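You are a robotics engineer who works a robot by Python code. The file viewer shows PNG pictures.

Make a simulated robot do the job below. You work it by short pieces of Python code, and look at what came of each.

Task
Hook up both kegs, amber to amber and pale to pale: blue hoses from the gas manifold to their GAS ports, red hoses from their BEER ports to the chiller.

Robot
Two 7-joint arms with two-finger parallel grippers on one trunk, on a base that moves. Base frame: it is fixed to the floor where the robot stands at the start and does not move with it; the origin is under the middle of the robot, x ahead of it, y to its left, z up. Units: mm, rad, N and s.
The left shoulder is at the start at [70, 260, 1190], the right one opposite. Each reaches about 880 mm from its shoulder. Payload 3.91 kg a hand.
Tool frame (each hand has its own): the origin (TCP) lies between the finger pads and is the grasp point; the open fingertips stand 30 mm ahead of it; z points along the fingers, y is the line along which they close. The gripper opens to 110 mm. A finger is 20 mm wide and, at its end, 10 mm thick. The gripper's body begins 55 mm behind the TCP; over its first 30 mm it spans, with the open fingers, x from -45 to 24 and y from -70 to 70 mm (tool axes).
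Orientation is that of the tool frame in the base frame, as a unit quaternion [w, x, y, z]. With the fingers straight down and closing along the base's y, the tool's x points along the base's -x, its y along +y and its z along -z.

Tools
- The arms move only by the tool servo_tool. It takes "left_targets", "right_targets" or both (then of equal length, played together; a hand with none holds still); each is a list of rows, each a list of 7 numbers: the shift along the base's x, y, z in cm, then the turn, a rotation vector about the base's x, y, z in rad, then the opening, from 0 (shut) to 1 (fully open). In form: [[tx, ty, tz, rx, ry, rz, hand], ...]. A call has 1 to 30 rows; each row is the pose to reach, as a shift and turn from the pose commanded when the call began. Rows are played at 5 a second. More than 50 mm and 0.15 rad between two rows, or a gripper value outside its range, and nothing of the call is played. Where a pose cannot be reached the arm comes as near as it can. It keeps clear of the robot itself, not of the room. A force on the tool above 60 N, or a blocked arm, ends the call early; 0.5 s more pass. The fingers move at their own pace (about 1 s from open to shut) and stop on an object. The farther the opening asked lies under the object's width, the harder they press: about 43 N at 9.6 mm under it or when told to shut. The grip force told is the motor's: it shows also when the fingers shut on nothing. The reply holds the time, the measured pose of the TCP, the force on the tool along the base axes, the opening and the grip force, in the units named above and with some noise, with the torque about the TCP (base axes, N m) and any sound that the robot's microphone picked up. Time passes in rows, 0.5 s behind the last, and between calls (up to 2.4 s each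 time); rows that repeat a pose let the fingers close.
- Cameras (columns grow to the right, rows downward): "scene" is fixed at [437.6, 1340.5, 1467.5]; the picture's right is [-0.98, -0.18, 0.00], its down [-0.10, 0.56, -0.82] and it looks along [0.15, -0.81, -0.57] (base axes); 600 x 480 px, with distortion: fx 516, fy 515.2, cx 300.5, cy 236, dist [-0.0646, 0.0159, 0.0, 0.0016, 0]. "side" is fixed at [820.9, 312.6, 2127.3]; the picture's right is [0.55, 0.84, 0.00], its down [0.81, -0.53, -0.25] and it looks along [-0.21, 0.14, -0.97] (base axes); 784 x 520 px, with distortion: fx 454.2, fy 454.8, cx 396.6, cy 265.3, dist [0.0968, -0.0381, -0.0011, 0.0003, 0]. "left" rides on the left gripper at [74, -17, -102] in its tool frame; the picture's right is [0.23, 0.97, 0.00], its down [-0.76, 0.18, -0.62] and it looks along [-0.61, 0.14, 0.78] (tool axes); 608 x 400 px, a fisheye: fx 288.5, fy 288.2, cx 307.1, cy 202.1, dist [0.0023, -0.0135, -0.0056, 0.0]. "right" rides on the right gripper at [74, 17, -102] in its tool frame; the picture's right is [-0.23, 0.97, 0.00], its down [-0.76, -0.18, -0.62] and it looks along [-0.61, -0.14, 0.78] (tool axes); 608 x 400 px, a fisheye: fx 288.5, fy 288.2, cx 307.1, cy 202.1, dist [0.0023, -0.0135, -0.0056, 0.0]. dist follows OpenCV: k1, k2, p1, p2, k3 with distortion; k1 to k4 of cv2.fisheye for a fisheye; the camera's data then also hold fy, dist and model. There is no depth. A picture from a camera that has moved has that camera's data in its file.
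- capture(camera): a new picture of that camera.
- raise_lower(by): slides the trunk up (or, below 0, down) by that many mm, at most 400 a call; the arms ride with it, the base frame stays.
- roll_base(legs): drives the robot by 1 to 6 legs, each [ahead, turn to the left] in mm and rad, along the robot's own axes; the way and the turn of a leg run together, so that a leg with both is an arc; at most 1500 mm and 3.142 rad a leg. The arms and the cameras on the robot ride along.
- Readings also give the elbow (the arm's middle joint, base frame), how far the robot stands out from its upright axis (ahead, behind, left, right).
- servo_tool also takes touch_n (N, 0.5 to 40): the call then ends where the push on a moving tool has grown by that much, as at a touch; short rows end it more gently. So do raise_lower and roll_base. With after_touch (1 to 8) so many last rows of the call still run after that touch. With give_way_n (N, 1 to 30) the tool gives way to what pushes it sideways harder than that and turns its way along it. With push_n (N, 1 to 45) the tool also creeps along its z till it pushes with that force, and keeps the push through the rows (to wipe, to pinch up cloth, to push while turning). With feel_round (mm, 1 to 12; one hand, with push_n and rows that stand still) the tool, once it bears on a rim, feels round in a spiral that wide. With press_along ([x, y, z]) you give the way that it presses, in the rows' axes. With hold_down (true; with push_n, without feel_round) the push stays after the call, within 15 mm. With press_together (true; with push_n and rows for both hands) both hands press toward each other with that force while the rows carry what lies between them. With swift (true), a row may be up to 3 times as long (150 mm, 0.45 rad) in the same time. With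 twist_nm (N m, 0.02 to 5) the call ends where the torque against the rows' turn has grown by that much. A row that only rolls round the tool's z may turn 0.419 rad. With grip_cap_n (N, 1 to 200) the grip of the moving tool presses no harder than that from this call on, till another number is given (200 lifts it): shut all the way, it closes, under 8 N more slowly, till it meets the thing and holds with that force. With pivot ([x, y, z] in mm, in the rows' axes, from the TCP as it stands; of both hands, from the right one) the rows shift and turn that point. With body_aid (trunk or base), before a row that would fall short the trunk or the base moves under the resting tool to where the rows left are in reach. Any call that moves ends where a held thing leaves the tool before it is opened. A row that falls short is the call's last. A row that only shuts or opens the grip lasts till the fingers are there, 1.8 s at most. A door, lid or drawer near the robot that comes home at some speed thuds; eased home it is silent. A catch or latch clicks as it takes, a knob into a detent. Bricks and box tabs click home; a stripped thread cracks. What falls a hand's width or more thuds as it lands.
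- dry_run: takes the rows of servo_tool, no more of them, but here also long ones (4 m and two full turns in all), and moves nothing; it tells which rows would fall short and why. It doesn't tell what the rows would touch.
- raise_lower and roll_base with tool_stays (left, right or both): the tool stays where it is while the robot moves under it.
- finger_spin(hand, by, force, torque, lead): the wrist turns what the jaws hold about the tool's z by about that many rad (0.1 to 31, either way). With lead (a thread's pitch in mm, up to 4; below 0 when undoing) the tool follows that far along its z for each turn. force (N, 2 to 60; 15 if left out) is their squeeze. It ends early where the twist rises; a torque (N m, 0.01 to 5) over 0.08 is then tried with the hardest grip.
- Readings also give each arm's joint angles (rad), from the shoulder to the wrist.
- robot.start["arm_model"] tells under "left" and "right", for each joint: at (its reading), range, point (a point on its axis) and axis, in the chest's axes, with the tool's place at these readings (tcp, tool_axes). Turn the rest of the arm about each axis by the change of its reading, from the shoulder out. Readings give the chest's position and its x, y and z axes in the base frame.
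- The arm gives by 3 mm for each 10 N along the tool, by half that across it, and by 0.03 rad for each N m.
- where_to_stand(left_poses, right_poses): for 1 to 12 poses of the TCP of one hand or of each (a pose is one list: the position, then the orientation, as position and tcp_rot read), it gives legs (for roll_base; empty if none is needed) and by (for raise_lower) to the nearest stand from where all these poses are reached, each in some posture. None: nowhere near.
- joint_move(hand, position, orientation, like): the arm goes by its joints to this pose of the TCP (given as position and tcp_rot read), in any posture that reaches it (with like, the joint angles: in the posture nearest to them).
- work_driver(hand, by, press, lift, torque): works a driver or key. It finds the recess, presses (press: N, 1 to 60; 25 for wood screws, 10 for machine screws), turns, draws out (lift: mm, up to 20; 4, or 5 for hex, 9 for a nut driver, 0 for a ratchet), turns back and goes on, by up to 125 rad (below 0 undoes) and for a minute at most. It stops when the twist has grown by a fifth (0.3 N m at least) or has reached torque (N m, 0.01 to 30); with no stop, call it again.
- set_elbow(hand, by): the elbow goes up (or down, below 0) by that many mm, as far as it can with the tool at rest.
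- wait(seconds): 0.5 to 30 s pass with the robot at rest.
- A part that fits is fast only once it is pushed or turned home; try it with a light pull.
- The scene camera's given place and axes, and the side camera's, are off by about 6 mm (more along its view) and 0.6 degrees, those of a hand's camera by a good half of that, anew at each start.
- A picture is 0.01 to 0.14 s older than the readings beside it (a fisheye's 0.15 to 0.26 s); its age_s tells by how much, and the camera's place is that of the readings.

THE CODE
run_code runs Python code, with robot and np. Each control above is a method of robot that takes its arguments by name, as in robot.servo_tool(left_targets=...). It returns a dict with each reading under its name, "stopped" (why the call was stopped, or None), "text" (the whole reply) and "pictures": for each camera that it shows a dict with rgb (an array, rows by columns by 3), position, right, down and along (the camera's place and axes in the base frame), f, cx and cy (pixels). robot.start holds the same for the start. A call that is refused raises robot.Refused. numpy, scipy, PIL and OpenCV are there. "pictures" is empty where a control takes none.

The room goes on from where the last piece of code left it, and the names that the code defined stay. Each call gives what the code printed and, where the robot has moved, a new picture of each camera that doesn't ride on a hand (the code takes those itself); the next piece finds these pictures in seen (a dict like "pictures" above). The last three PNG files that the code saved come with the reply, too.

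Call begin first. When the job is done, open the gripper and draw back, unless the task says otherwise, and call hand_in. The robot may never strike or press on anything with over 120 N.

Request:
begin()

```text
The code runs in /workdir/runs/start0.
t: 0.0
left_position: [386.2, 446.2, 1272.9]
left_tcp_rot: [0.0, 0.0, 1.0, -0.001]
left_contact_force: [-0.5, -0.6, -0.2]
left_moment: [-0.01, 0.02, 0.0]
left_finger_gap: 110.0
left_grip_force: 0.0
left_joint angles: [-0.093, 2.56, 0.304, 1.792, -1.374, 0.976, 2.11]
left_elbow: [126.0, 459.9, 1506.9]
right_position: [316.4, 14.7, 1327.6]
right_tcp_rot: [-0.001, 0.0, 1.0, 0.0]
right_contact_force: [-1.0, 0.2, 0.1]
right_moment: [-0.01, -0.03, -0.03]
right_finger_gap: 110.1
right_grip_force: 0.1
right_joint angles: [2.789, 0.0, -1.728, 1.635, -1.246, 1.203, -2.962]
right_elbow: [204.8, -228.6, 1541.1]
trunk travel left (down, up): [-700.0, 240.0]
robot x, y, heading: [-3.1, -1.8, 0.002]
stands out: [438.0, 284.0, 540.0, 323.0]
chest position: [0.0, -1.2, 1189.7]
chest axes: [[1.0, 0.0, -0.0001], [0.0, 1.0, -0.0002], [0.0001, 0.0002, 1.0]]
at 0 s; pictures: scene, side
```

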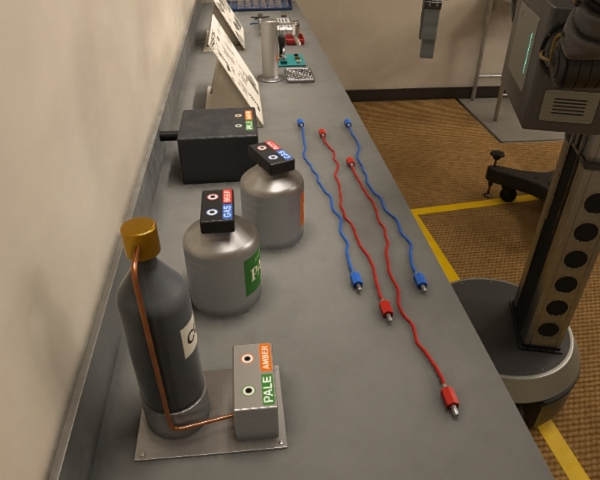

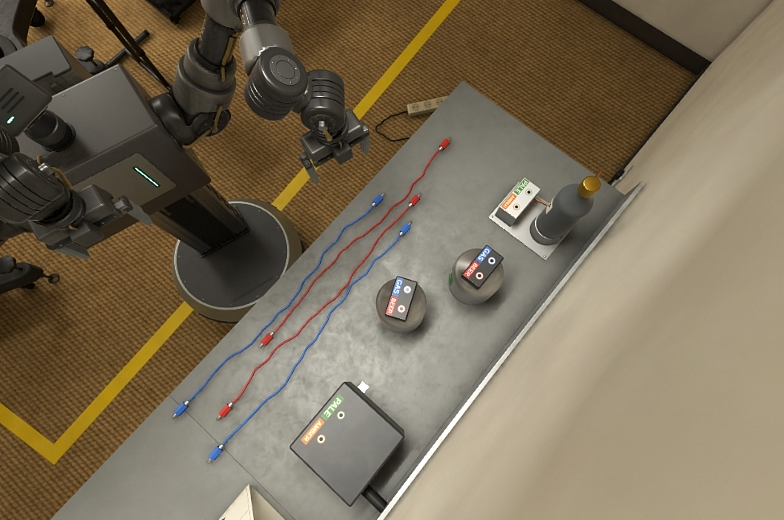

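```python
import numpy as np, cv2, os
from PIL import Image
print(robot.start.keys())
for k,v in robot.start['pictures'].items():
    print(k, {a:(b if a!='rgb' else b.shape) for a,b in v.items()})
print(robot.start['arm_model'])
for c in ['left','right']:
    r=robot.capture(camera=c)
    p=r['pictures'][c]
    print({a:(b if a!='rgb' else b.shape) for a,b in p.items()})
    Image.fromarray(p['rgb']).save(c+'.png')
im=robot.start['pictures']['side']['rgb']
Image.fromarray(im[100:520,150:650]).resize((1500,1260),Image.LANCZOS).save('s.png')
```

```text
dict_keys(['stopped', 'text', 't', 'left_position', 'left_tcp_rot', 'left_contact_force', 'left_moment', 'left_finger_gap', 'left_grip_force', 'left_joint angles', 'left_elbow', 'right_position', 'right_tcp_rot', 'right_contact_force', 'right_moment', 'right_finger_gap', 'right_grip_force', 'right_joint angles', 'right_elbow', 'trunk travel left (down, up)', 'robot x, y, heading', 'stands out', 'chest position', 'chest axes', 'pictures', 'arm_model'])
scene {'position': array([ 437.6, 1340.5, 1467.5]), 'right': array([-0.9841, -0.1776,  0.    ]), 'down': array([-0.1008,  0.5583, -0.8235]), 'along': array([ 0.1463, -0.8104, -0.5673]), 'f': 516.0, 'cx': 300.5, 'cy': 236.0, 'fy': 515.2, 'dist': array([-0.0646,  0.0159,  0.    ,  0.0016,  0.    ]), 'model': 'radial', 'age_s': 0.086, 'rgb': (480, 600, 3)}
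right {'position': array([ 242. ,   32.7, 1428.9]), 'right': array([ 0.2269,  0.9739, -0.001 ]), 'down': array([ 0.7619, -0.1768,  0.6231]), 'along': array([ 0.6067, -0.1423, -0.7822]), 'f': 288.5, 'cx': 307.1, 'cy': 202.1, 'fy': 288.2, 'dist': array([ 0.0023, -0.0135, -0.0056,  0.    ]), 'model': 'fisheye', 'age_s': 0.201, 'rgb': (400, 608, 3)}
left {'position': array([ 311.9,  428.7, 1375.7]), 'right': array([-0.2283,  0.9736, -0.0014]), 'down': array([0.7609, 0.1793, 0.6236]), 'along': array([ 0.6074,  0.1413, -0.7817]), 'f': 288.5, 'cx': 307.1, 'cy': 202.1, 'fy': 288.2, 'dist': array([ 0.0023, -0.0135, -0.0056,  0.    ]), 'model': 'fisheye', 'age_s': 0.218, 'rgb': (400, 608, 3)}
side {'position': array([ 820.9,  312.6, 2127.3]), 'right': array([0.55  , 0.8352, 0.    ]), 'down': array([ 0.8094, -0.533 , -0.2467]), 'along': array([-0.2061,  0.1357, -0.9691]), 'f': 454.2, 'cx': 396.6, 'cy': 265.3, 'fy': 454.8, 'dist': array([ 0.0968, -0.0381, -0.0011,  0.0003,  0.    ]), 'model': 'radial', 'age_s': 0.083, 'rgb': (520, 784, 3)}
{'left': {'at': [-0.0932, 2.56005, 0.30404, 1.79193, -1.3741, 0.97564, 2.1101], 'range': [[-1.15192, 2.96706], [-0.40143, 2.56563], [-2.56563, 2.56563], [0.03491, 2.51327], [-1.46608, 1.46608], [-2.00713, 2.00713], [-3.00197, 3.00197]], 'point': [[69.9, 187.6, 0.1], [69.9, 259.9, 0.1], [78.7, 322.3, 94.6], [129.2, 460.0, 317.3], [352.7, 390.3, 317.6], [385.7, 445.4, 274.2], [385.7, 445.4, 219.2]], 'axis': [[0.0, -1.0, -0.0002], [0.9957, 0.0, -0.093], [-0.0777, -0.5492, -0.8321], [0.2493, 0.7974, -0.5496], [-0.2876, -0.4809, -0.8283], [-0.8582, 0.5133, -0.0001], [-0.0003, -0.0002, 1.0]], 'slides': [False, False, False, False, False, False, False], 'tcp': [385.7, 445.5, 84.2], 'tool_axes': [[-1.0, -0.0003, -0.0003], [-0.0003, 1.0, 0.0002], [0.0003,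 0.0002, -1.0]]}, 'right': {'at': [2.78816, -0.0007, -1.72718, 1.63502, -1.24634, 1.20236, -2.9613], 'range': [[-1.15192, 2.96706], [-0.40143, 2.56563], [-2.56563, 2.56563], [0.03491, 2.51327], [-1.46608, 1.46608], [-2.00713, 2.00713], [-3.00197, 3.00197]], 'point': [[69.9, -188.0, 0.0], [69.9, -260.4, 0.0], [109.2, -260.3, 106.5], [205.3, -229.5, 353.4], [244.9, 1.2, 355.7], [316.1, 14.1, 327.8], [316.1, 14.2, 272.8]], 'axis': [[0.0, -1.0, -0.0002], [0.9382, 0.0001, -0.346], [0.346, 0.0006, 0.9382], [-0.9268, 0.1556, 0.3417], [0.3547, 0.064, 0.9328], [-0.1786, 0.9839, 0.0004], [-0.0003, 0.0004, -1.0]], 'slides': [False, False, False, False, False, False, False], 'tcp': [316.0, 14.2, 137.8], 'tool_axes': [[-1.0, 0.0007, 0.0003], [0.0007, 1.0, 0.0004], [-0.0003, 0.0004, -1.0]]}}
{'position': array([ 311.9,  428.7, 1375.7]), 'right': array([-0.2283,  0.9736, -0.0014]), 'down': array([0.7609, 0.1793, 0.6236]), 'along': array([ 0.6074,  0.1413, -0.7817]), 'f': 288.5, 'cx': 307.1, 'cy': 202.1, 'fy': 288.2, 'dist': array([ 0.0023, -0.0135, -0.0056,  0.    ]), 'model': 'fisheye', 'age_s': 0.218, 'rgb': (400, 608, 3)}
{'position': array([ 242. ,   32.7, 1428.9]), 'right': array([ 0.2269,  0.9739, -0.001 ]), 'down': array([ 0.7619, -0.1768,  0.6231]), 'along': array([ 0.6067, -0.1423, -0.7822]), 'f': 288.5, 'cx': 307.1, 'cy': 202.1, 'fy': 288.2, 'dist': array([ 0.0023, -0.0135, -0.0056,  0.    ]), 'model': 'fisheye', 'age_s': 0.201, 'rgb': (400, 608, 3)}
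at 0 s; pictures: left.png, right.png, s.png
```

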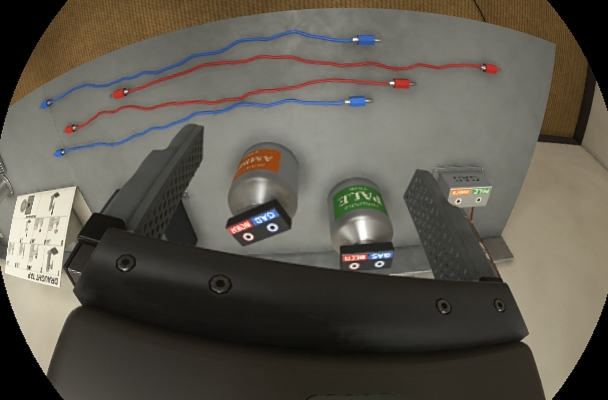

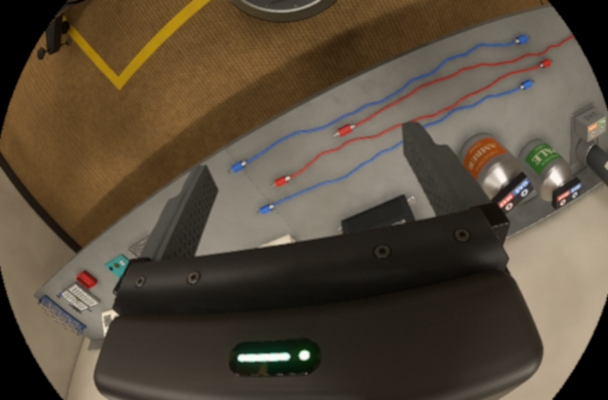

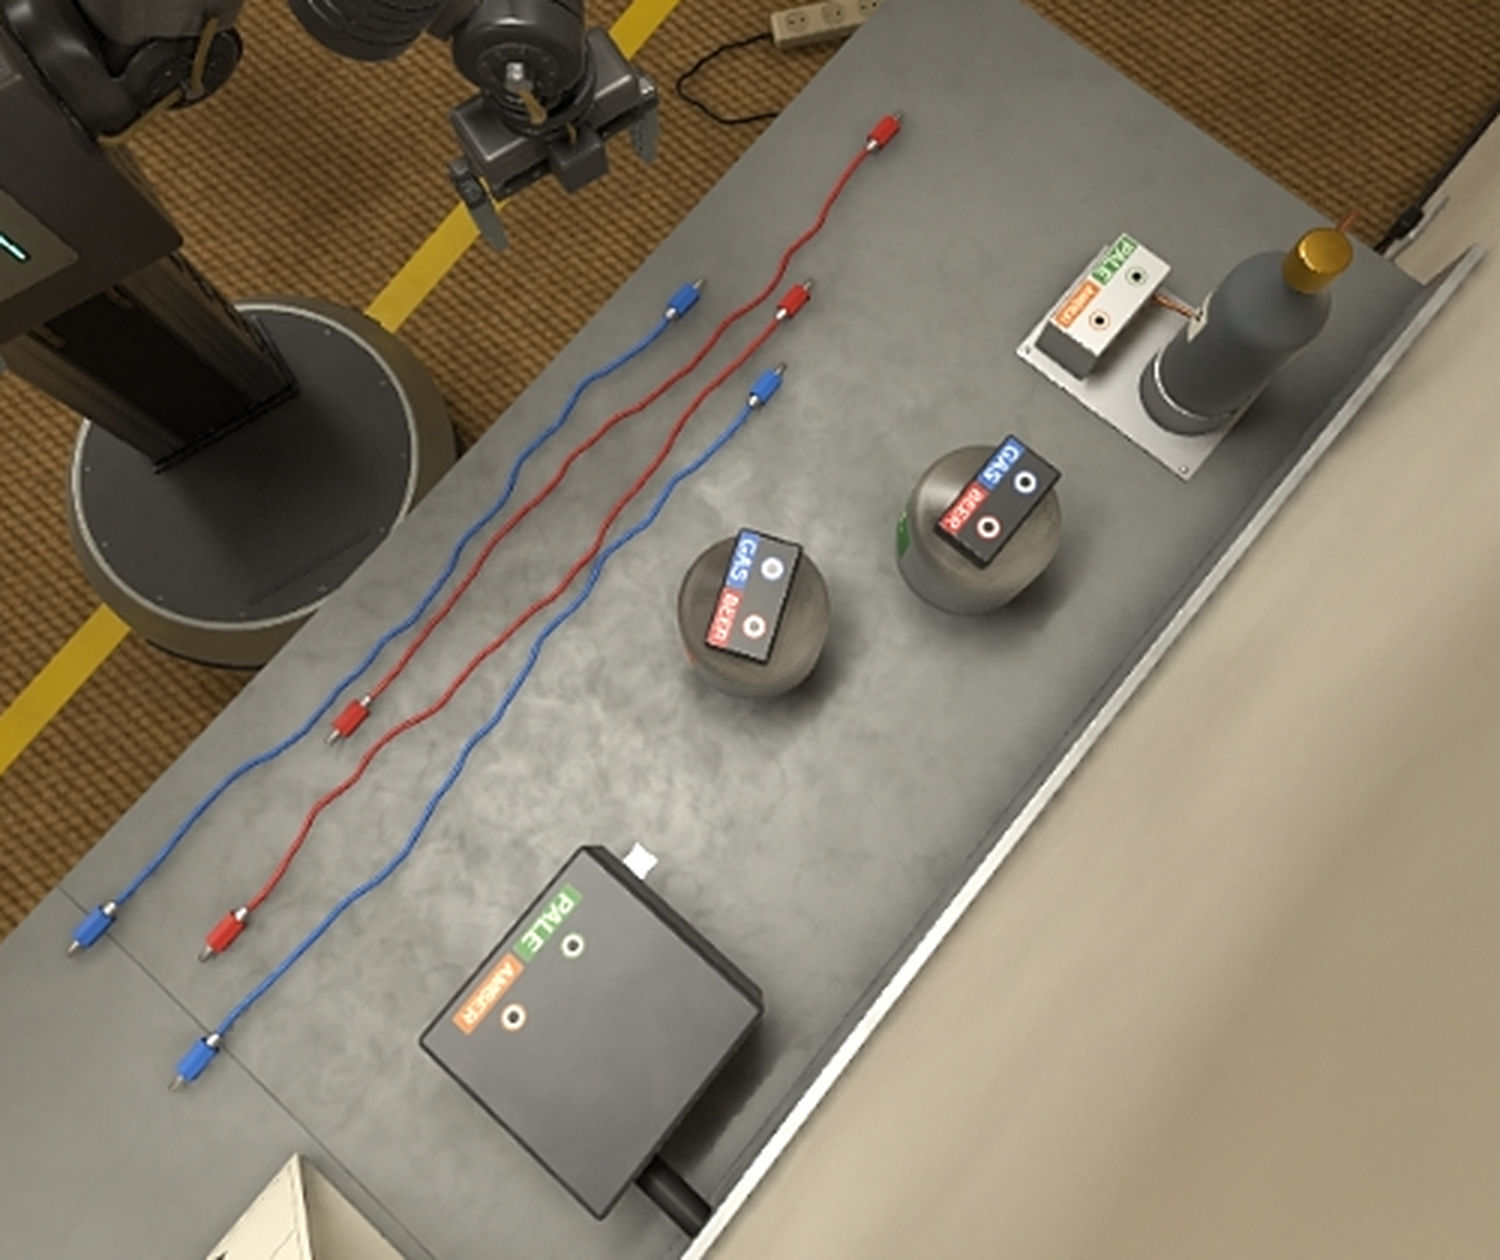

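```python
from scipy.spatial.transform import Rotation as Rot
def Kmat(p): return np.array([[p['f'],0,p['cx']],[0,p['fy'],p['cy']],[0,0,1.]])
def camR(p): return np.array([p['right'],p['down'],p['along']]).T
def ray(p,uv):
    uv=np.array(uv,float).reshape(1,1,2)
    if p['model']=='fisheye': n=cv2.fisheye.undistortPoints(uv,Kmat(p),np.array(p['dist'],float)).ravel()
    else: n=cv2.undistortPoints(uv,Kmat(p),np.array(p['dist'],float)).ravel()
    d=camR(p)@np.array([n[0],n[1],1.]); return np.array(p['position'],float), d/np.linalg.norm(d)
def proj(p,X):
    X=np.array(X,float).reshape(-1,3)
    c=(X-p['position'])@camR(p)
    if p['model']=='fisheye': uv,_=cv2.fisheye.projectPoints(c.reshape(-1,1,3),np.zeros(3),np.zeros(3),Kmat(p),np.array(p['dist'],float))
    else: uv,_=cv2.projectPoints(c,np.zeros(3),np.zeros(3),Kmat(p),np.array(p['dist'],float))
    return uv.reshape(-1,2)
def onz(p,uv,z):
    o,d=ray(p,uv); return o+d*(z-o[2])/d[2]
def tri(obs):
    A=np.zeros((3,3));b=np.zeros(3)
    for p,uv in obs:
        o,d=ray(p,uv); M=np.eye(3)-np.outer(d,d); A+=M;b+=M@o
    X=np.linalg.solve(A,b)
    return X,[np.round(proj(p,X)[0]-uv,1) for p,uv in obs]
def crop(p,box,s,name,grid=True):
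    im=p['rgb'] if isinstance(p,dict) else p
    x0,y0,x1,y1=[int(b) for b in box]
    x0=max(x0,0);y0=max(y0,0);x1=min(x1,im.shape[1]);y1=min(y1,im.shape[0])
    c=cv2.resize(im[y0:y1,x0:x1],None,fx=s,fy=s,interpolation=cv2.INTER_CUBIC).copy()
    if grid:
        st=10 if s>=5 else 20 if s>=3 else 50
        for x in range((x0//st+1)*st,x1,st):
            X=int((x-x0+.5)*s); cv2.line(c,(X,0),(X,8),(255,255,0),1); cv2.putText(c,str(x),(X-12,20),0,.38,(255,255,0),1)
        for y in range((y0//st+1)*st,y1,st):
            Y=int((y-y0+.5)*s); cv2.line(c,(0,Y),(8,Y),(255,255,0),1); cv2.putText(c,str(y),(10,Y+4),0,.38,(255,255,0),1)
    if name: Image.fromarray(c).save(name)
    return c
np.set_printoptions(precision=2,suppress=True,linewidth=160)
S0=robot.start['pictures']
crop(S0['scene'],(100,90,480,470),3,'a.png')
crop(S0['left'],(20,20,520,300),3,'b.png')
def sd(x,y): return (150+(x+.5)/3-.5,100+(y+.5)/3-.5)
side={'mP':sd(1136,276),'mA':sd(1099,320),'pG':sd(1025,482),'pB':sd(988,527),'aG':sd(771,568),'aB':sd(753,626),'cP':sd(572,945),'cA':sd(513,1017)}
sc={'mP':(248,391),'mA':(247,358),'pG':(212,212),'pB':(213,198),'aG':(271,158),'aB':(262,150),'cP':(238,126),'cA':(238,116)}
for k in side: print(k,tri([(S0['side'],side[k]),(S0['scene'],sc[k])]))
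for a,b in [(sd(884,132),(450,400)),(sd(684,298),(420,281)),(sd(794,300),(386,309)),(sd(767,386),(357,280)),(sd(350,719),(351,162)),(sd(94,927),(348,123)),(sd(225,932),(323,133)),(sd(197,1060),(301,123))]:
    print(tri([(S0['side'],a),(S0['scene'],b)]))
```

```text
mP (array([586.78, 915.54, 909.86]), [array([-0.4, -0.3]), array([-1. ,  0.1])])
mA (array([603.12, 859.86, 910.34]), [array([-0.4, -0.3]), array([-1. ,  0.1])])
pG (array([ 705.21,  670.5 , 1027.58]), [array([-0.4, -0.3]), array([-0.8,  0. ])])
pB (array([ 719.32,  623.18, 1025.07]), [array([-0.4, -0.3]), array([-0.7,  0. ])])
aG (array([ 653.11,  455.16, 1025.54]), [array([0.8, 0.6]), array([ 1.3, -0.2])])
aB (array([ 682.72,  416.13, 1021.83]), [array([0.2, 0.1]), array([ 0.3, -0.1])])
cP (array([810.8 , 157.13, 958.84]), [array([0.5, 0.4]), array([ 0.6, -0.1])])
cA (array([830.38,  90.19, 958.37]), [array([0.4, 0.3]), array([ 0.4, -0.1])])
(array([306.31, 829.29, 844.83]), [array([0.2, 0.2]), array([ 0.7, -0.1])])
(array([346.86, 557.98, 845.07]), [array([0.4, 0.5]), array([ 1.1, -0.3])])
(array([408.27, 648.95, 845.67]), [array([0.2, 0.2]), array([ 0.4, -0.1])])
(array([467.22, 576.2 , 844.17]), [array([-0.1, -0.1]), array([-0.3,  0. ])])
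(array([526.51,  73.71, 841.73]), [array([0.2, 0.2]), array([ 0.3, -0.1])])
(array([ 562.08, -197.2 ,  842.81]), [array([0.4, 0.3]), array([ 0.4, -0.1])])
(array([ 628.93, -106.25,  842.06]), [array([0.2, 0.2]), array([ 0.3, -0.1])])
(array([ 708.48, -173.39,  841.51]), [array([0.3, 0.2]), array([ 0.3, -0.1])])
at 0 s; pictures: a.png, b.png
```

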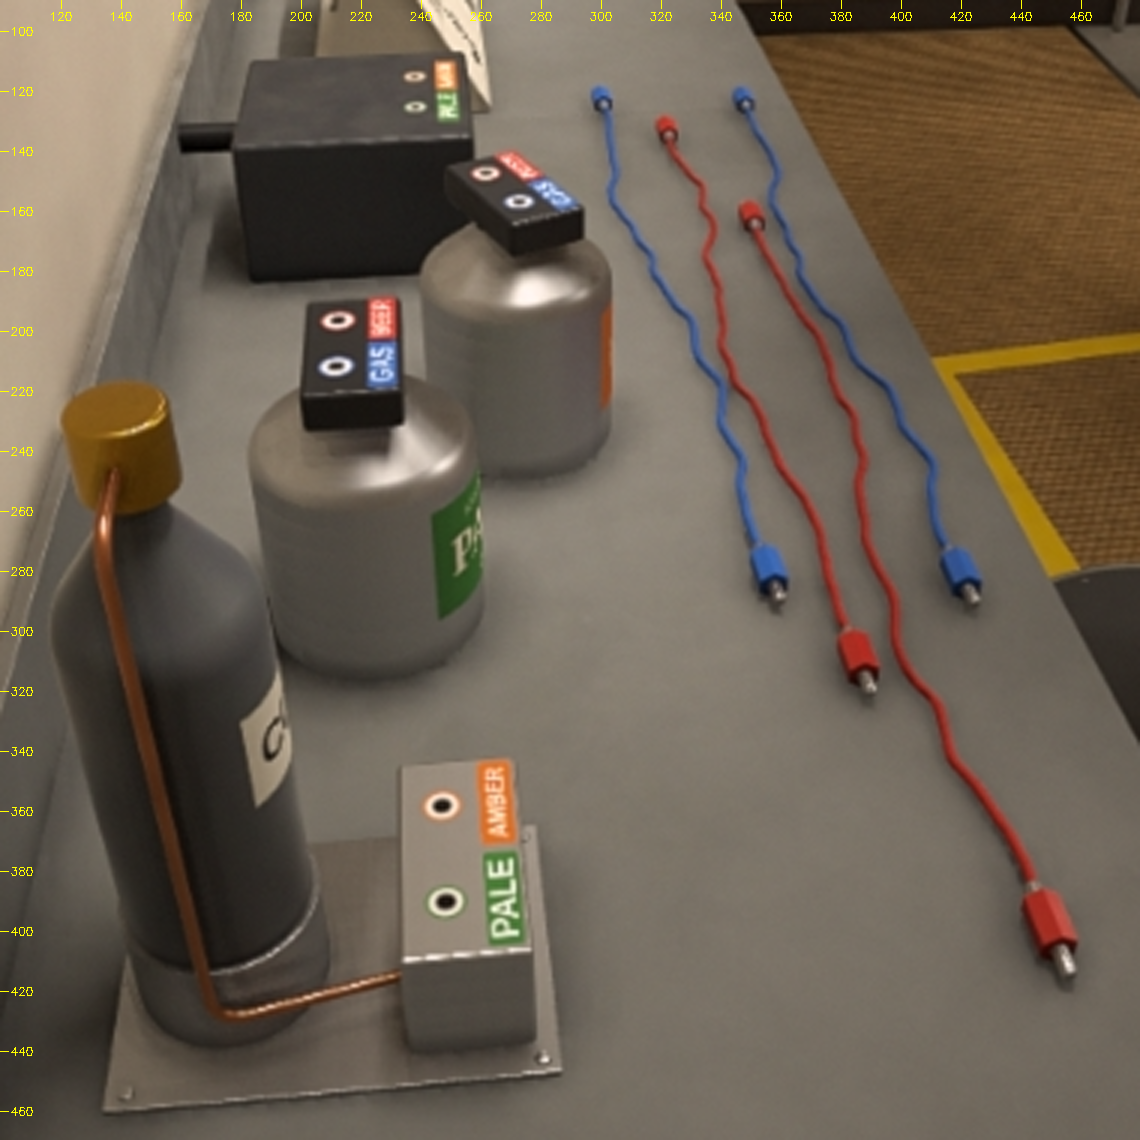

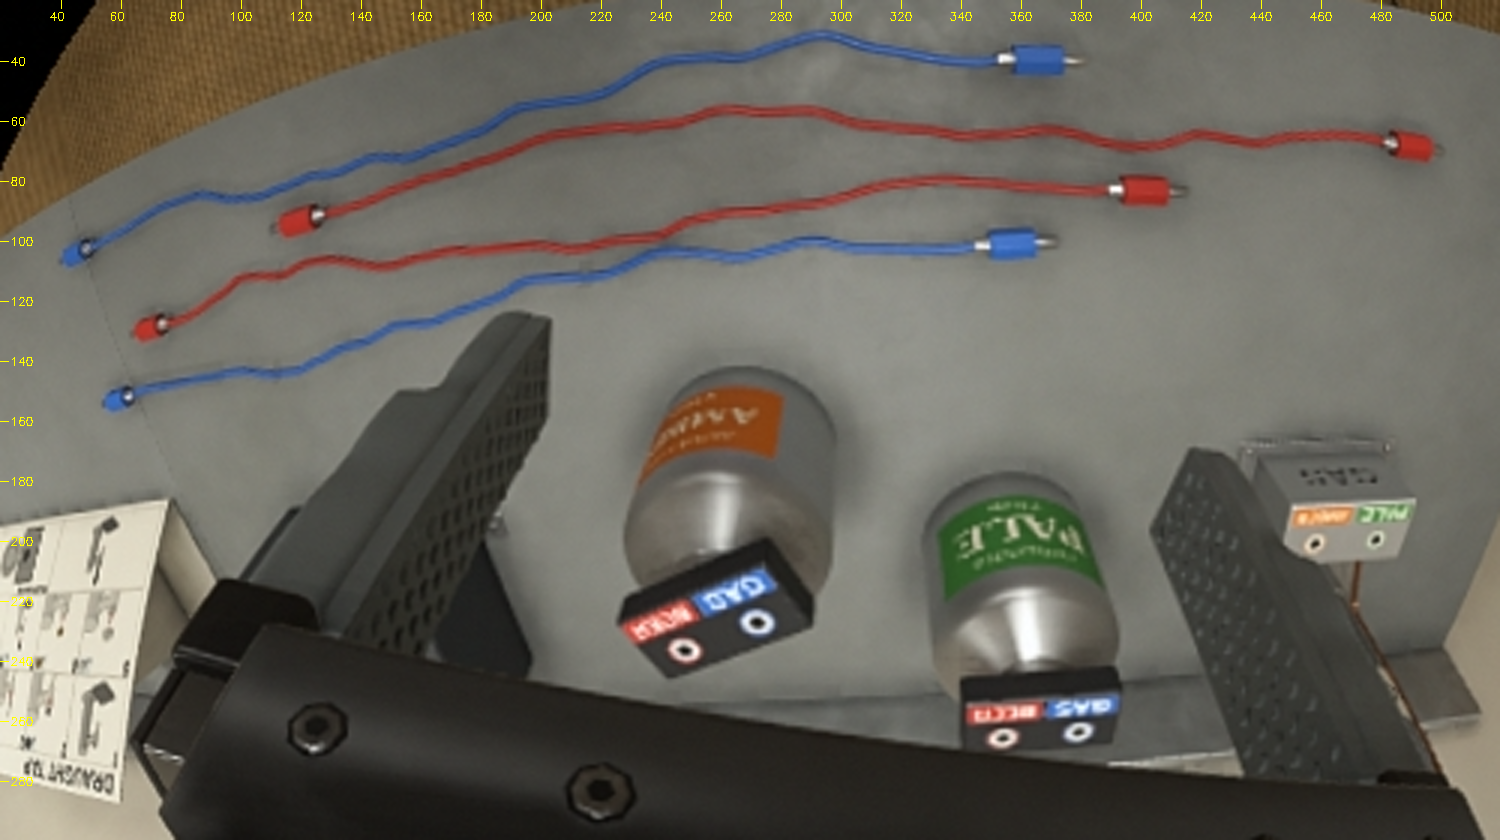

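```python
import time
ZT=833
e=[onz(S0['side'],uv,ZT) for uv in [(463,82),(50,519),(170,396),(300,256)]]
print(np.array(e))
d=e[0]-e[1]; th=np.arctan2(-d[0],d[1]); print(th)
U=np.array([np.cos(th),np.sin(th),0]);V=np.array([-np.sin(th),np.cos(th),0]);Z=np.array([0,0,1.])
TB=np.array([U,V,Z]).T
def t(X): return np.array(X,float)@TB
def b(X): return TB@np.array(X,float)
print(t(e))
P0={k:tri([(S0['side'],side[k]),(S0['scene'],sc[k])])[0] for k in side}
for k in P0: print(k,t(P0[k]))
print('cyl top',t(tri([(S0['side'],sd(1322,256)),(S0['scene'],(139,226))])[0]))
print('back',t(onz(S0['side'],sd(1400,272),ZT)))
print(robot.start['text'])
print([a for a in dir(robot) if not a.startswith('_')])
AM=robot.start['arm_model']
def fk(h,q,full=False):
    m=AM[h];R=np.eye(3);p=np.zeros(3);pts=[];axs=[]
    for i in range(7):
        a=np.array(m['axis'][i]);a=a/np.linalg.norm(a);c=np.array(m['point'][i])
        pts.append(R@c+p);axs.append(R@a)
        Ri=Rot.from_rotvec(a*(q[i]-m['at'][i])).as_matrix()
        p=R@(c-Ri@c)+p;R=R@Ri
    X=R@np.array(m['tcp'])+p; RR=R@np.array(m['tool_axes']).T
    return (X,RR,np.array(pts),np.array(axs)) if full else (X,RR)
for h in ['left','right']:
    X,RR,pts,axs=fk(h,np.zeros(7),True);print(h,X,'\n',RR,'\n',np.c_[pts,axs])
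```

```text
[[ 155.92 1006.05  833.  ]
 [ 614.66 -573.99  833.  ]
 [ 513.48 -211.04  833.  ]
 [ 365.75  271.83  833.  ]]
0.2825608536796127
[[ 430.24  922.68  833.  ]
 [ 430.24 -722.61  833.  ]
 [ 434.28 -345.84  833.  ]
 [ 427.03  159.07  833.  ]]
mP [818.78 715.63 909.86]
mA [818.95 657.6  910.34]
pG [ 864.19  447.28 1027.58]
pB [ 864.55  397.91 1025.07]
aG [ 754.11  255.01 1025.54]
aB [ 771.67  209.27 1021.83]
cP [822.46 -75.16 958.84]
cA [ 822.59 -144.91  958.37]
cyl top [ 924.16  683.47 1159.84]
back [1013.06  925.56  833.  ]
t: 0.0
left_position: [386.2, 446.2, 1272.9]
left_tcp_rot: [0.0, 0.0, 1.0, -0.001]
left_contact_force: [-0.5, -0.6, -0.2]
left_moment: [-0.01, 0.02, 0.0]
left_finger_gap: 110.0
left_grip_force: 0.0
left_joint angles: [-0.093, 2.56, 0.304, 1.792, -1.374, 0.976, 2.11]
left_elbow: [126.0, 459.9, 1506.9]
right_position: [316.4, 14.7, 1327.6]
right_tcp_rot: [-0.001, 0.0, 1.0, 0.0]
right_contact_force: [-1.0, 0.2, 0.1]
right_moment: [-0.01, -0.03, -0.03]
right_finger_gap: 110.1
right_grip_force: 0.1
right_joint angles: [2.789, 0.0, -1.728, 1.635, -1.246, 1.203, -2.962]
right_elbow: [204.8, -228.6, 1541.1]
trunk travel left (down, up): [-700.0, 240.0]
robot x, y, heading: [-3.1, -1.8, 0.002]
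stands out: [438.0, 284.0, 540.0, 323.0]
chest position: [0.0, -1.2, 1189.7]
chest axes: [[1.0, 0.0, -0.0001], [0.0, 1.0, -0.0002], [0.0001, 0.0002, 1.0]]
['Refused', 'start']
left [  69.9   260.13 -877.91] 
 [[-1.  0.  0.]
 [ 0.  1.  0.]
 [-0.  0. -1.]] 
 [[  69.9   187.6     0.1     0.     -1.     -0.  ]
 [  69.9   259.9     0.1     1.     -0.      0.  ]
 [  69.88  259.89 -113.48   -0.     -0.      1.  ]
 [ 100.89  259.93 -378.33   -0.     -1.     -0.  ]
 [  69.91  259.99 -610.39    1.     -0.      0.  ]
 [  69.88  260.03 -687.91   -0.     -1.     -0.  ]
 [  69.91  260.03 -742.91   -0.     -0.      1.  ]]
right [  69.88 -260.28 -878.05] 
 [[-1.  0.  0.]
 [ 0.  1.  0.]
 [-0.  0. -1.]] 
 [[  69.9  -188.      0.      0.     -1.     -0.  ]
 [  69.91 -260.4    -0.03   -1.      0.     -0.  ]
 [  69.9  -260.34 -113.55    0.      0.     -1.  ]
 [ 100.93 -260.35 -378.46   -0.     -1.     -0.  ]
 [  70.   -260.27 -610.5    -1.      0.     -0.  ]
 [  69.96 -260.21 -688.05   -0.     -1.     -0.  ]
 [  69.93 -260.27 -743.05    0.      0.     -1.  ]]
at 0 s; pictures: none, as the robot has not moved
```

```python
from scipy.optimize import least_squares
LO={h:np.array(AM[h]['range'])[:,0] for h in AM};HI={h:np.array(AM[h]['range'])[:,1] for h in AM}
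def ik(h,X,R,q0,w=0.02,iters=150):
    q=np.array(q0,float);mid=(LO[h]+HI[h])/2;half=(HI[h]-LO[h])/2
    for it in range(iters):
        x,r,pts,axs=fk(h,q,True)
        e=np.r_[(X-x)/300,Rot.from_matrix(R@r.T).as_rotvec()]
        J=np.r_[np.cross(axs,x-pts).T/300,axs.T]
        Jp=J.T@np.linalg.inv(J@J.T+1e-3*np.eye(6))
        s=(q-mid)/half
        g=-w*8*s**7/half if it<iters-10 else 0*s
        dq=Jp@e+(np.eye(7)-np.linalg.pinv(J)@J)@g
        m=np.abs(dq).max()
        if m>0.3:dq*=0.3/m
        q=np.clip(q+dq,LO[h],HI[h])
        if m<2e-4:break
    x,r=fk(h,q)
    return q,np.linalg.norm(X-x)+300*np.linalg.norm(Rot.from_matrix(R@r.T).as_rotvec())
def marg(h,q): return np.minimum(q-LO[h],HI[h]-q).min()
def Rgrasp(pd,side_y,a):
    # pd plug direction (tip), side_y = closing axis; plug dir in tool = (-cos a,0,sin a)
    pd=np.array(pd,float);pd/=np.linalg.norm(pd);y=np.array(side_y,float);y-=pd*(y@pd);y/=np.linalg.norm(y)
    n=np.cross(-pd,y)
    x=-pd*np.cos(a)+n*np.sin(a); z=pd*np.sin(a)+n*np.cos(a)
    return np.array([x,y,z]).T
def Rpick(pd,a):
    pd=np.array([pd[0],pd[1],0.]);return Rgrasp(pd,np.cross(Z,pd),a)
def Rins(psi,a):
    f=np.array([np.cos(psi),np.sin(psi),0]);return Rgrasp(-Z,np.cross(f,Z),a)
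A=np.radians(25)
print(Rpick([0,1,0],A),Rins(0,A))
rng=np.random.default_rng(0)
def sols(h,X,R,n=12):
    out=[]
    for i in range(n):
        q,e=ik(h,X,R,rng.uniform(LO[h],HI[h])*0.7,iters=80)
        if e<1 and not any(np.abs(q-o).max()<0.35 for o in out): out.append(q)
    return sorted(out,key=lambda q:-marg(h,q))
ch=np.array([90,280,1190.])
t0=time.time()
for nm,h,X,R in [('pickL','left',[490,438,865],Rpick([0,1,0],A)),('pickL','left',[526,710,865],Rpick([0,1,0],A)),('pickR','right',[600,-360,865],Rpick([0,-1,0],A)),('pickR','right',[526,-76,865],Rpick([0,-1,0],A))]+[('insL%d'%p,'left',[800,657,940],Rins(np.radians(p),A)) for p in (0,-30,-60)]+[('insR%d'%p,'right',[740,255,1055],Rins(np.radians(p),A)) for p in (0,30,60)]:
    print(nm,X)
    for q in sols(h,np.array(X)-ch,R)[:3]: print('   ',q,round(marg(h,q),2),fk(h,q,True)[2][3]+ch)
print(time.time()-t0)
print('floor things',[t(onz(S0['side'],uv,0)) for uv in [(115,45),(165,15),(30,280),(50,100),(425,105)]])
```

```text
[[ 0.   -1.    0.  ]
 [-0.91  0.    0.42]
 [-0.42  0.   -0.91]] [[ 0.42  0.    0.91]
 [ 0.   -1.    0.  ]
 [ 0.91  0.   -0.42]]
pickL [490, 438, 865]
    [ 1.84 -0.07 -2.28  2.04 -1.21  0.12 -1.17] 0.26 [ 527.89  491.37 1270.19]
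pickL [526, 710, 865]
    [ 1.87 -0.34  2.42  2.07  0.34 -0.07 -1.55] 0.06 [ 514.62  433.36 1273.83]
pickR [600, -360, 865]
    [ 1.54  0.05  1.85  1.39  0.86  0.07 -1.47] 0.45 [ 535.88  -30.   1170.89]
    [ 0.46  0.63  0.06  1.46  0.37 -1.9   0.9 ] 0.11 [ 321.94 -205.04  930.25]
    [ 0.53  0.48  0.48  1.42 -0.71 -1.92  1.58] 0.08 [ 350.79 -168.45  920.94]
pickR [526, -76, 865]
    [ 1.85  0.47 -2.4   2.08 -1.28 -0.12 -1.63] 0.16 [ 499.37 -133.35 1264.55]
insL0 [800, 657, 940]
    [ 1.35  0.96 -1.73  1.66 -0.11 -0.69 -1.41] 0.84 [ 395.75  831.59 1131.15]
    [ 0.5   0.43 -0.03  1.64 -0.52 -0.88 -2.43] 0.57 [351.33 696.19 901.82]
    [ 0.69 -0.26  0.81  1.66 -0.37 -1.14  2.65] 0.14 [412.36 463.85 916.87]
insL-30 [800, 657, 940]
    [ 1.03  0.99 -1.16  1.44 -0.37  0.01 -1.88] 1.08 [ 365.88  839.93 1081.77]
    [ 0.85  0.91 -0.78  1.41 -0.57 -0.04 -2.04] 0.89 [ 361.38  825.45 1041.63]
    [ 1.46  1.   -1.92  1.45  0.01  0.05 -1.6 ] 0.64 [ 387.8   841.47 1154.1 ]
insL-60 [800, 657, 940]
    [ 1.36  0.85 -1.65  0.94 -0.37  0.84 -2.07] 0.91 [ 426.97  802.98 1129.73]
    [ 1.33  0.26  1.17  0.35  1.29 -1.64  0.19] 0.17 [ 511.3   664.06 1117.42]
    [ 1.17  0.01  1.38  0.97 -0.16 -1.93  1.48] 0.08 [ 509.63  574.02 1046.21]
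insR0 [740, 255, 1055]
    [ 0.99  0.11 -0.85  1.8  -0.66 -1.63 -1.63] 0.38 [487.63   1.56 999.06]
    [ 1.14  0.18 -1.36  1.79  0.76 -1.64 -2.54] 0.37 [ 506.41  -16.84 1039.02]
    [ 1.98 -0.07 -2.11  1.73 -1.23 -0.79  0.29] 0.24 [ 511.08   71.28 1324.86]
insR30 [740, 255, 1055]
    [ 1.6   0.45 -1.64  1.86 -0.58 -0.78 -1.08] 0.65 [ 514.37 -116.39 1196.82]
    [ 1.1   0.34 -0.88  1.84 -0.94 -0.94 -1.49] 0.52 [ 493.71  -83.55 1041.27]
insR60 [740, 255, 1055]
    [ 1.55  0.56 -1.61  1.68 -0.38 -0.08 -1.56] 0.83 [ 497.39 -154.2  1180.83]
    [ 1.23  0.49 -1.05  1.65 -0.79 -0.19 -1.78] 0.68 [ 491.92 -134.73 1089.33]
9.93010950088501
floor things [array([-1374.33,   430.1 ,     0.  ]), array([-1318.57,   729.31,     0.  ]), array([-711.67, -663.14,    0.  ]), array([-1369.62,     0.08,     0.  ]), array([  76.06, 1238.31,    0.  ])]
at 0 s; pictures: none, as the robot has not moved
```

```python
for H in (1190,1300,1400):
  ch=np.array([90,280,H]);print('H',H)
  for nm,h,X,R in [('pickL','left',[490,438,865],Rpick([0,1,0],A)),('pickL','left',[610,422,865],Rpick([0,1,0],A)),('pickL','left',[526,710,865],Rpick([0,1,0],A)),('pickR','right',[630,-360,865],Rpick([0,-1,0],A)),('pickR','right',[526,-76,865],Rpick([0,-1,0],A))]:
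    best=None
    for q0 in ([0.6,0.8,-0.8,1.5,0,-1,0.5],[0.6,0.8,-0.8,1.5,0,-1,-1.5],[1.3,1,-1.7,1.5,-1,-0.5,1]):
        q,e=ik(h,np.array(X)-ch,R,q0)
        if best is None or (marg(h,q)-e)>best[0]: best=(marg(h,q)-e,q,e)
    print(nm,X,best[1],round(best[0],2),round(best[2],1),fk(h,best[1],True)[2][3]+ch)
```

```text
H 1190
pickL [490, 438, 865] [ 1.84 -0.07 -2.28  2.04 -1.21  0.12 -1.17] 0.26 0.0 [ 527.89  491.35 1270.2 ]
pickL [610, 422, 865] [ 1.8  -0.1  -2.33  1.52 -1.25  0.26 -1.62] 0.21 0.0 [ 529.58  479.98 1252.85]
pickL [526, 710, 865] [ 1.86  0.69 -2.41  2.03 -1.31 -0.2  -1.86] 0.15 0.0 [ 459.51  763.67 1256.04]
pickR [630, -360, 865] [ 0.55  0.59  0.08  1.34  0.16 -1.84  1.05] 0.16 0.0 [ 348.49 -193.81  938.84]
pickR [526, -76, 865] [ 1.85  0.47 -2.4   2.08 -1.28 -0.12 -1.63] 0.16 0.0 [ 499.37 -133.34 1264.55]
H 1300
pickL [490, 438, 865] [ 1.54 -0.07 -2.33  1.8  -1.25 -0.07 -1.28] 0.21 0.0 [ 534.83  490.07 1266.47]
pickL [610, 422, 865] [ 1.5  -0.11 -2.31  1.26 -1.28  0.08 -1.74] 0.18 0.0 [ 531.17  474.84 1254.17]
pickL [526, 710, 865] [ 1.51  0.69 -2.27  1.8  -1.26 -0.39 -1.97] 0.21 0.0 [ 466.17  761.24 1262.86]
pickR [630, -360, 865] [ 0.5   0.51  0.06  1.11  0.31 -1.55  0.97] 0.45 0.0 [ 343.83 -166.06 1024.51]
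pickR [526, -76, 865] [ 1.54  0.47 -2.33  1.84 -1.26 -0.31 -1.73] 0.2 0.0 [ 506.4  -132.18 1266.98]
H 1400
pickL [490, 438, 865] [ 1.26 -0.05 -2.3   1.47 -1.28 -0.23 -1.49] 0.18 0.0 [ 511.68  496.3  1263.98]
pickL [610, 422, 865] [ 0.5   0.01 -0.74  1.16 -0.05 -1.8   2.25] 0.21 0.0 [ 361.83  524.5  1078.91]
pickL [526, 710, 865] [ 0.1   0.36 -0.06  1.59 -0.54 -1.7   2.12] 0.3 0.0 [ 226.61  673.26 1050.9 ]
pickR [630, -360, 865] [ 0.56  0.44  0.07  0.71  0.24 -1.2   1.06] 0.68 0.0 [ 366.67 -144.28 1126.9 ]
pickR [526, -76, 865] [ 1.24  0.47 -2.17  1.52 -1.22 -0.46 -1.95] 0.24 0.0 [ 484.09 -128.42 1268.92]
at 0 s; pictures: none, as the robot has not moved
```

```python
def show(r):
    for h in ('left','right'):
        print(h,'tcp(t)',t(r[h+'_position']),'F(t)',t(r[h+'_contact_force']),'M',np.array(r[h+'_moment']),'gap',r[h+'_finger_gap'],'grip',r[h+'_grip_force'],'q',np.array(r[h+'_joint angles']))
    print('t',r['t'],'stopped:',r['stopped'])
tg=b([80,280,0]);ang=np.arctan2(tg[1],tg[0]);print(tg,ang)
r=robot.roll_base(legs=[[0,float(ang)],[float(np.linalg.norm(tg)),0],[0,float(th-ang)]])
print(r['text']);print(t(r['chest position']))
r=robot.raise_lower(by=110);show(r)
```

```text
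[ -1.24 291.2    0.  ] 1.575057521469398
t: 9.1
left_position: [216.8, 838.1, 1273.5]
left_tcp_rot: [0.001, -0.162, 0.987, 0.0]
left_contact_force: [-0.2, 0.0, -0.1]
left_moment: [-0.03, -0.01, 0.03]
left_finger_gap: 110.0
left_grip_force: 0.1
left_joint angles: [-0.094, 2.56, 0.304, 1.792, -1.374, 0.976, 2.11]
left_elbow: [-30.1, 768.7, 1509.0]
right_position: [287.9, 406.8, 1327.4]
right_tcp_rot: [0.0, -0.161, 0.987, 0.0]
right_contact_force: [0.1, 0.6, -0.2]
right_moment: [0.0, 0.06, -0.03]
right_finger_gap: 110.1
right_grip_force: 0.1
right_joint angles: [2.787, 0.002, -1.724, 1.639, -1.246, 1.201, -2.958]
right_elbow: [260.4, 140.4, 1543.5]
trunk travel left (down, up): [-700.0, 240.0]
robot x, y, heading: [-6.5, 292.0, 0.325]
stands out: [438.0, 284.0, 540.0, 323.0]
chest position: [-8.7, 292.7, 1190.0]
chest axes: [[0.9482, 0.3176, 0.0001], [-0.3176, 0.9482, -0.0006], [-0.0003, 0.0005, 1.0]]
[  73.25  283.52 1190.  ]
left tcp(t) [ 442.99  744.3  1383.3 ] F(t) [-0.26  0.91  0.3 ] M [-0.02 -0.03 -0.02] gap 110.0 grip 0.1 q [-0.09  2.56  0.3   1.79 -1.37  0.98  2.11]
right tcp(t) [ 389.99  309.96 1436.  ] F(t) [ 0.05 -0.54  0.  ] M [ 0.02  0.02 -0.01] gap 110.1 grip 0.0 q [ 2.79  0.   -1.73  1.64 -1.24  1.2  -2.96]
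t 11.0 stopped: None
at 11 s; pictures: scene, side
```

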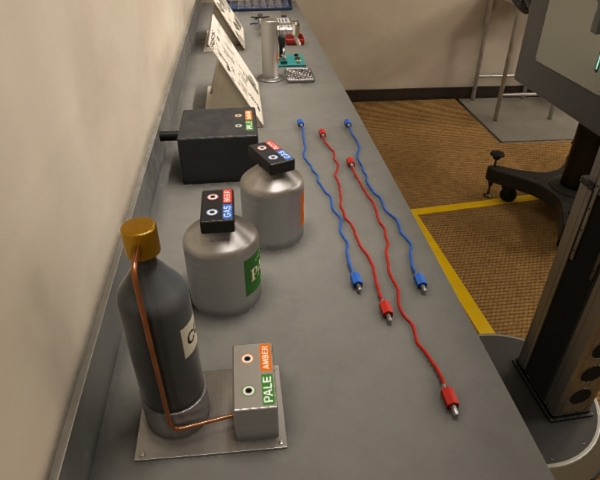

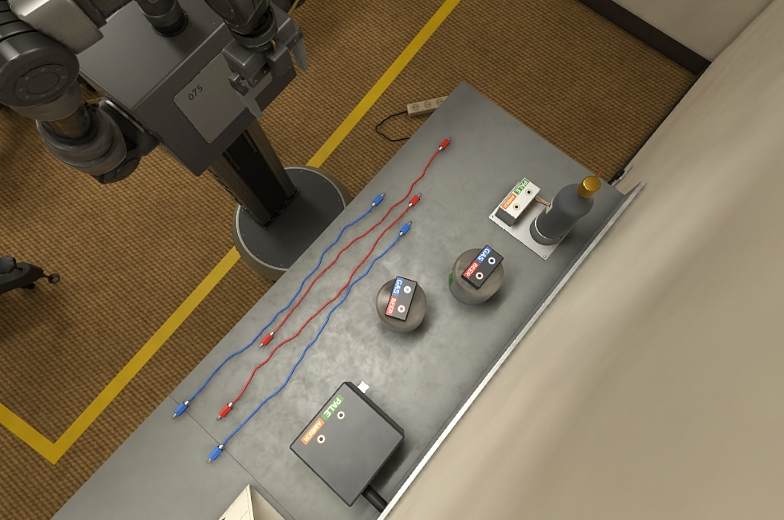

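```python
def q2R(q): return Rot.from_quat([q[1],q[2],q[3],q[0]]).as_matrix()
def R2q(R):
    x,y,z,w=Rot.from_matrix(R).as_quat(); return [float(w),float(x),float(y),float(z)]
last=r
def upd(r):
    global last
    if 'left_position' in r: last=r
    return r
def pose(h,r=None):
    r=r or last
    return t(r[h+'_position']), TB.T@q2R(r[h+'_tcp_rot'])
def chest(r=None):
    r=r or last
    return t(r['chest position']), TB.T@np.array(r['chest axes']).T
def ikt(h,X,R,q0=None,**k):
    c,C=chest()
    if q0 is None:q0=last[h+'_joint angles']
    return ik(h,C.T@(np.array(X,float)-c),C.T@R,q0,**k)
def jm(h,X,R,q0):
    q,e=ikt(h,X,R,q0);print('ik',q,e)
    r=upd(robot.joint_move(hand=h,position=[float(v) for v in b(X)],orientation=R2q(TB@R),like=[float(v) for v in q]));show(r);return r
G={'left':1.0,'right':1.0}
def mkrows(paths,step=30,astep=0.1,hold=0):
    # paths: {hand:[(X,R,g),...]} same count for both
    hs=list(paths);cur={h:pose(h)+(G[h],) for h in hs};st={h:pose(h) for h in hs};rows={h:[] for h in hs}
    for i in range(len(paths[hs[0]])):
        n=1;tg={}
        for h in hs:
            X,R,g=paths[h][i]
            X=cur[h][0] if X is None else np.array(X,float);R=cur[h][1] if R is None else R;g=cur[h][2] if g is None else g
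            tg[h]=(X,R,g)
            n=max(n,int(np.ceil(np.linalg.norm(X-cur[h][0])/step)),int(np.ceil(np.linalg.norm(Rot.from_matrix(R@cur[h][1].T).as_rotvec())/astep)))
        for h in hs:
            X,R,g=tg[h];w=Rot.from_matrix(R@cur[h][1].T).as_rotvec()
            for k in range(1,n+1):
                s=k/n;Xi=cur[h][0]+(X-cur[h][0])*s;Ri=Rot.from_rotvec(w*s).as_matrix()@cur[h][1]
                rows[h].append((Xi,Ri,g))
            cur[h]=tg[h]
    for h in hs: rows[h]+= [rows[h][-1]]*hold
    return rows,st
def rel(row,st): return [float(v) for v in np.r_[b(row[0]-st[0])/10,b(Rot.from_matrix(row[1]@st[1].T).as_rotvec()),row[2]]]
def go(left=None,right=None,step=30,astep=0.1,hold=0,quiet=False,**kw):
    paths={h:(p if isinstance(p,list) else [p]) for h,p in (('left',left),('right',right)) if p is not None}
    rows,st=mkrows(paths,step,astep,hold);hs=list(rows);N=len(rows[hs[0]])
    for i in range(0,N,30):
        a={h+'_targets':[rel(x,st[h]) for x in rows[h][i:i+30]] for h in hs}
        r=upd(robot.servo_tool(**a,**kw))
        for h in hs: st[h]=rows[h][min(i+30,N)-1][:2];G[h]=rows[h][min(i+30,N)-1][2]
        extra=[l for l in r['text'].split('\n') if not any(l.startswith(s) for s in ('t:','left_','right_','trunk travel','robot x','stands out','chest '))]
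        if extra:print('>>',extra)
        if r['stopped']:break
    for h in hs:
        X,R=pose(h);e=np.linalg.norm(X-rows[h][-1][0]);ea=np.linalg.norm(Rot.from_matrix(R@rows[h][-1][1].T).as_rotvec())
        if e>3 or ea>0.02:print('!! off',h,X-rows[h][-1][0],round(ea,3))
    if not quiet:show(r)
    return r
def dry(left=None,right=None,step=150,astep=0.5):
    paths={h:(p if isinstance(p,list) else [p]) for h,p in (('left',left),('right',right)) if p is not None}
    rows,st=mkrows(paths,step,astep)
    print(robot.dry_run(**{h+'_targets':[rel(x,st[h]) for x in rows[h]] for h in rows})['text'])
PICS=[]
def cap(c,name=None):
    r=upd(robot.capture(camera=c));p=dict(r['pictures'][c])
    for k in ('position','right','down','along'):p[k]=t(p[k])
    p['cam']=c
    if c in('left','right'):p['tcp']=pose(c)
    p['id']=len(PICS);PICS.append(p)
    if name:crop(p,(0,0,900,900),2,name)
    return p
rad=np.radians
jm('left',[600,700,1300],Rins(rad(-25),A),[1.03,0.99,-1.16,1.6,-0.37,0,-1.88])
jm('right',[600,60,1300],Rins(rad(25),A),[1.03,0.99,-1.16,1.6,-0.37,0,-1.88])
pl=cap('left','a.png');pr=cap('right','b.png')
```

```text
ik [ 1.49  1.41 -0.98  2.11 -0.91 -0.04 -1.29] 3.900040839673177e-08
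left tcp(t) [ 600.58  700.32 1300.2 ] F(t) [-0.46  0.55 -0.3 ] M [-0.01  0.    0.  ] gap 110.0 grip 0.1 q [ 1.44  1.41 -0.93  2.11 -0.92 -0.05 -1.29]
right tcp(t) [ 389.82  310.11 1437.2 ] F(t) [-0.66 -0.12 -0.3 ] M [0.   0.01 0.02] gap 110.1 grip 0.0 q [ 2.79  0.   -1.73  1.64 -1.24  1.2  -2.96]
t 15.7 stopped: None
ik [ 2.15  1.04 -1.68  2.45 -1.01 -0.49 -0.58] 3.3634528670807886e-08
left tcp(t) [ 600.49  700.03 1300.7 ] F(t) [ 0.08 -0.44  0.1 ] M [ 0.01 -0.02 -0.01] gap 110.0 grip 0.1 q [ 1.43  1.41 -0.94  2.11 -0.91 -0.05 -1.29]
right tcp(t) [ 598.89   59.69 1300.5 ] F(t) [ 0.12 -0.66  1.  ] M [-0.02  0.    0.  ] gap 110.1 grip 0.1 q [ 2.1   1.04 -1.63  2.46 -1.03 -0.5  -0.58]
t 19.7 stopped: None
at 20 s; pictures: scene, side, a.png, b.png
```

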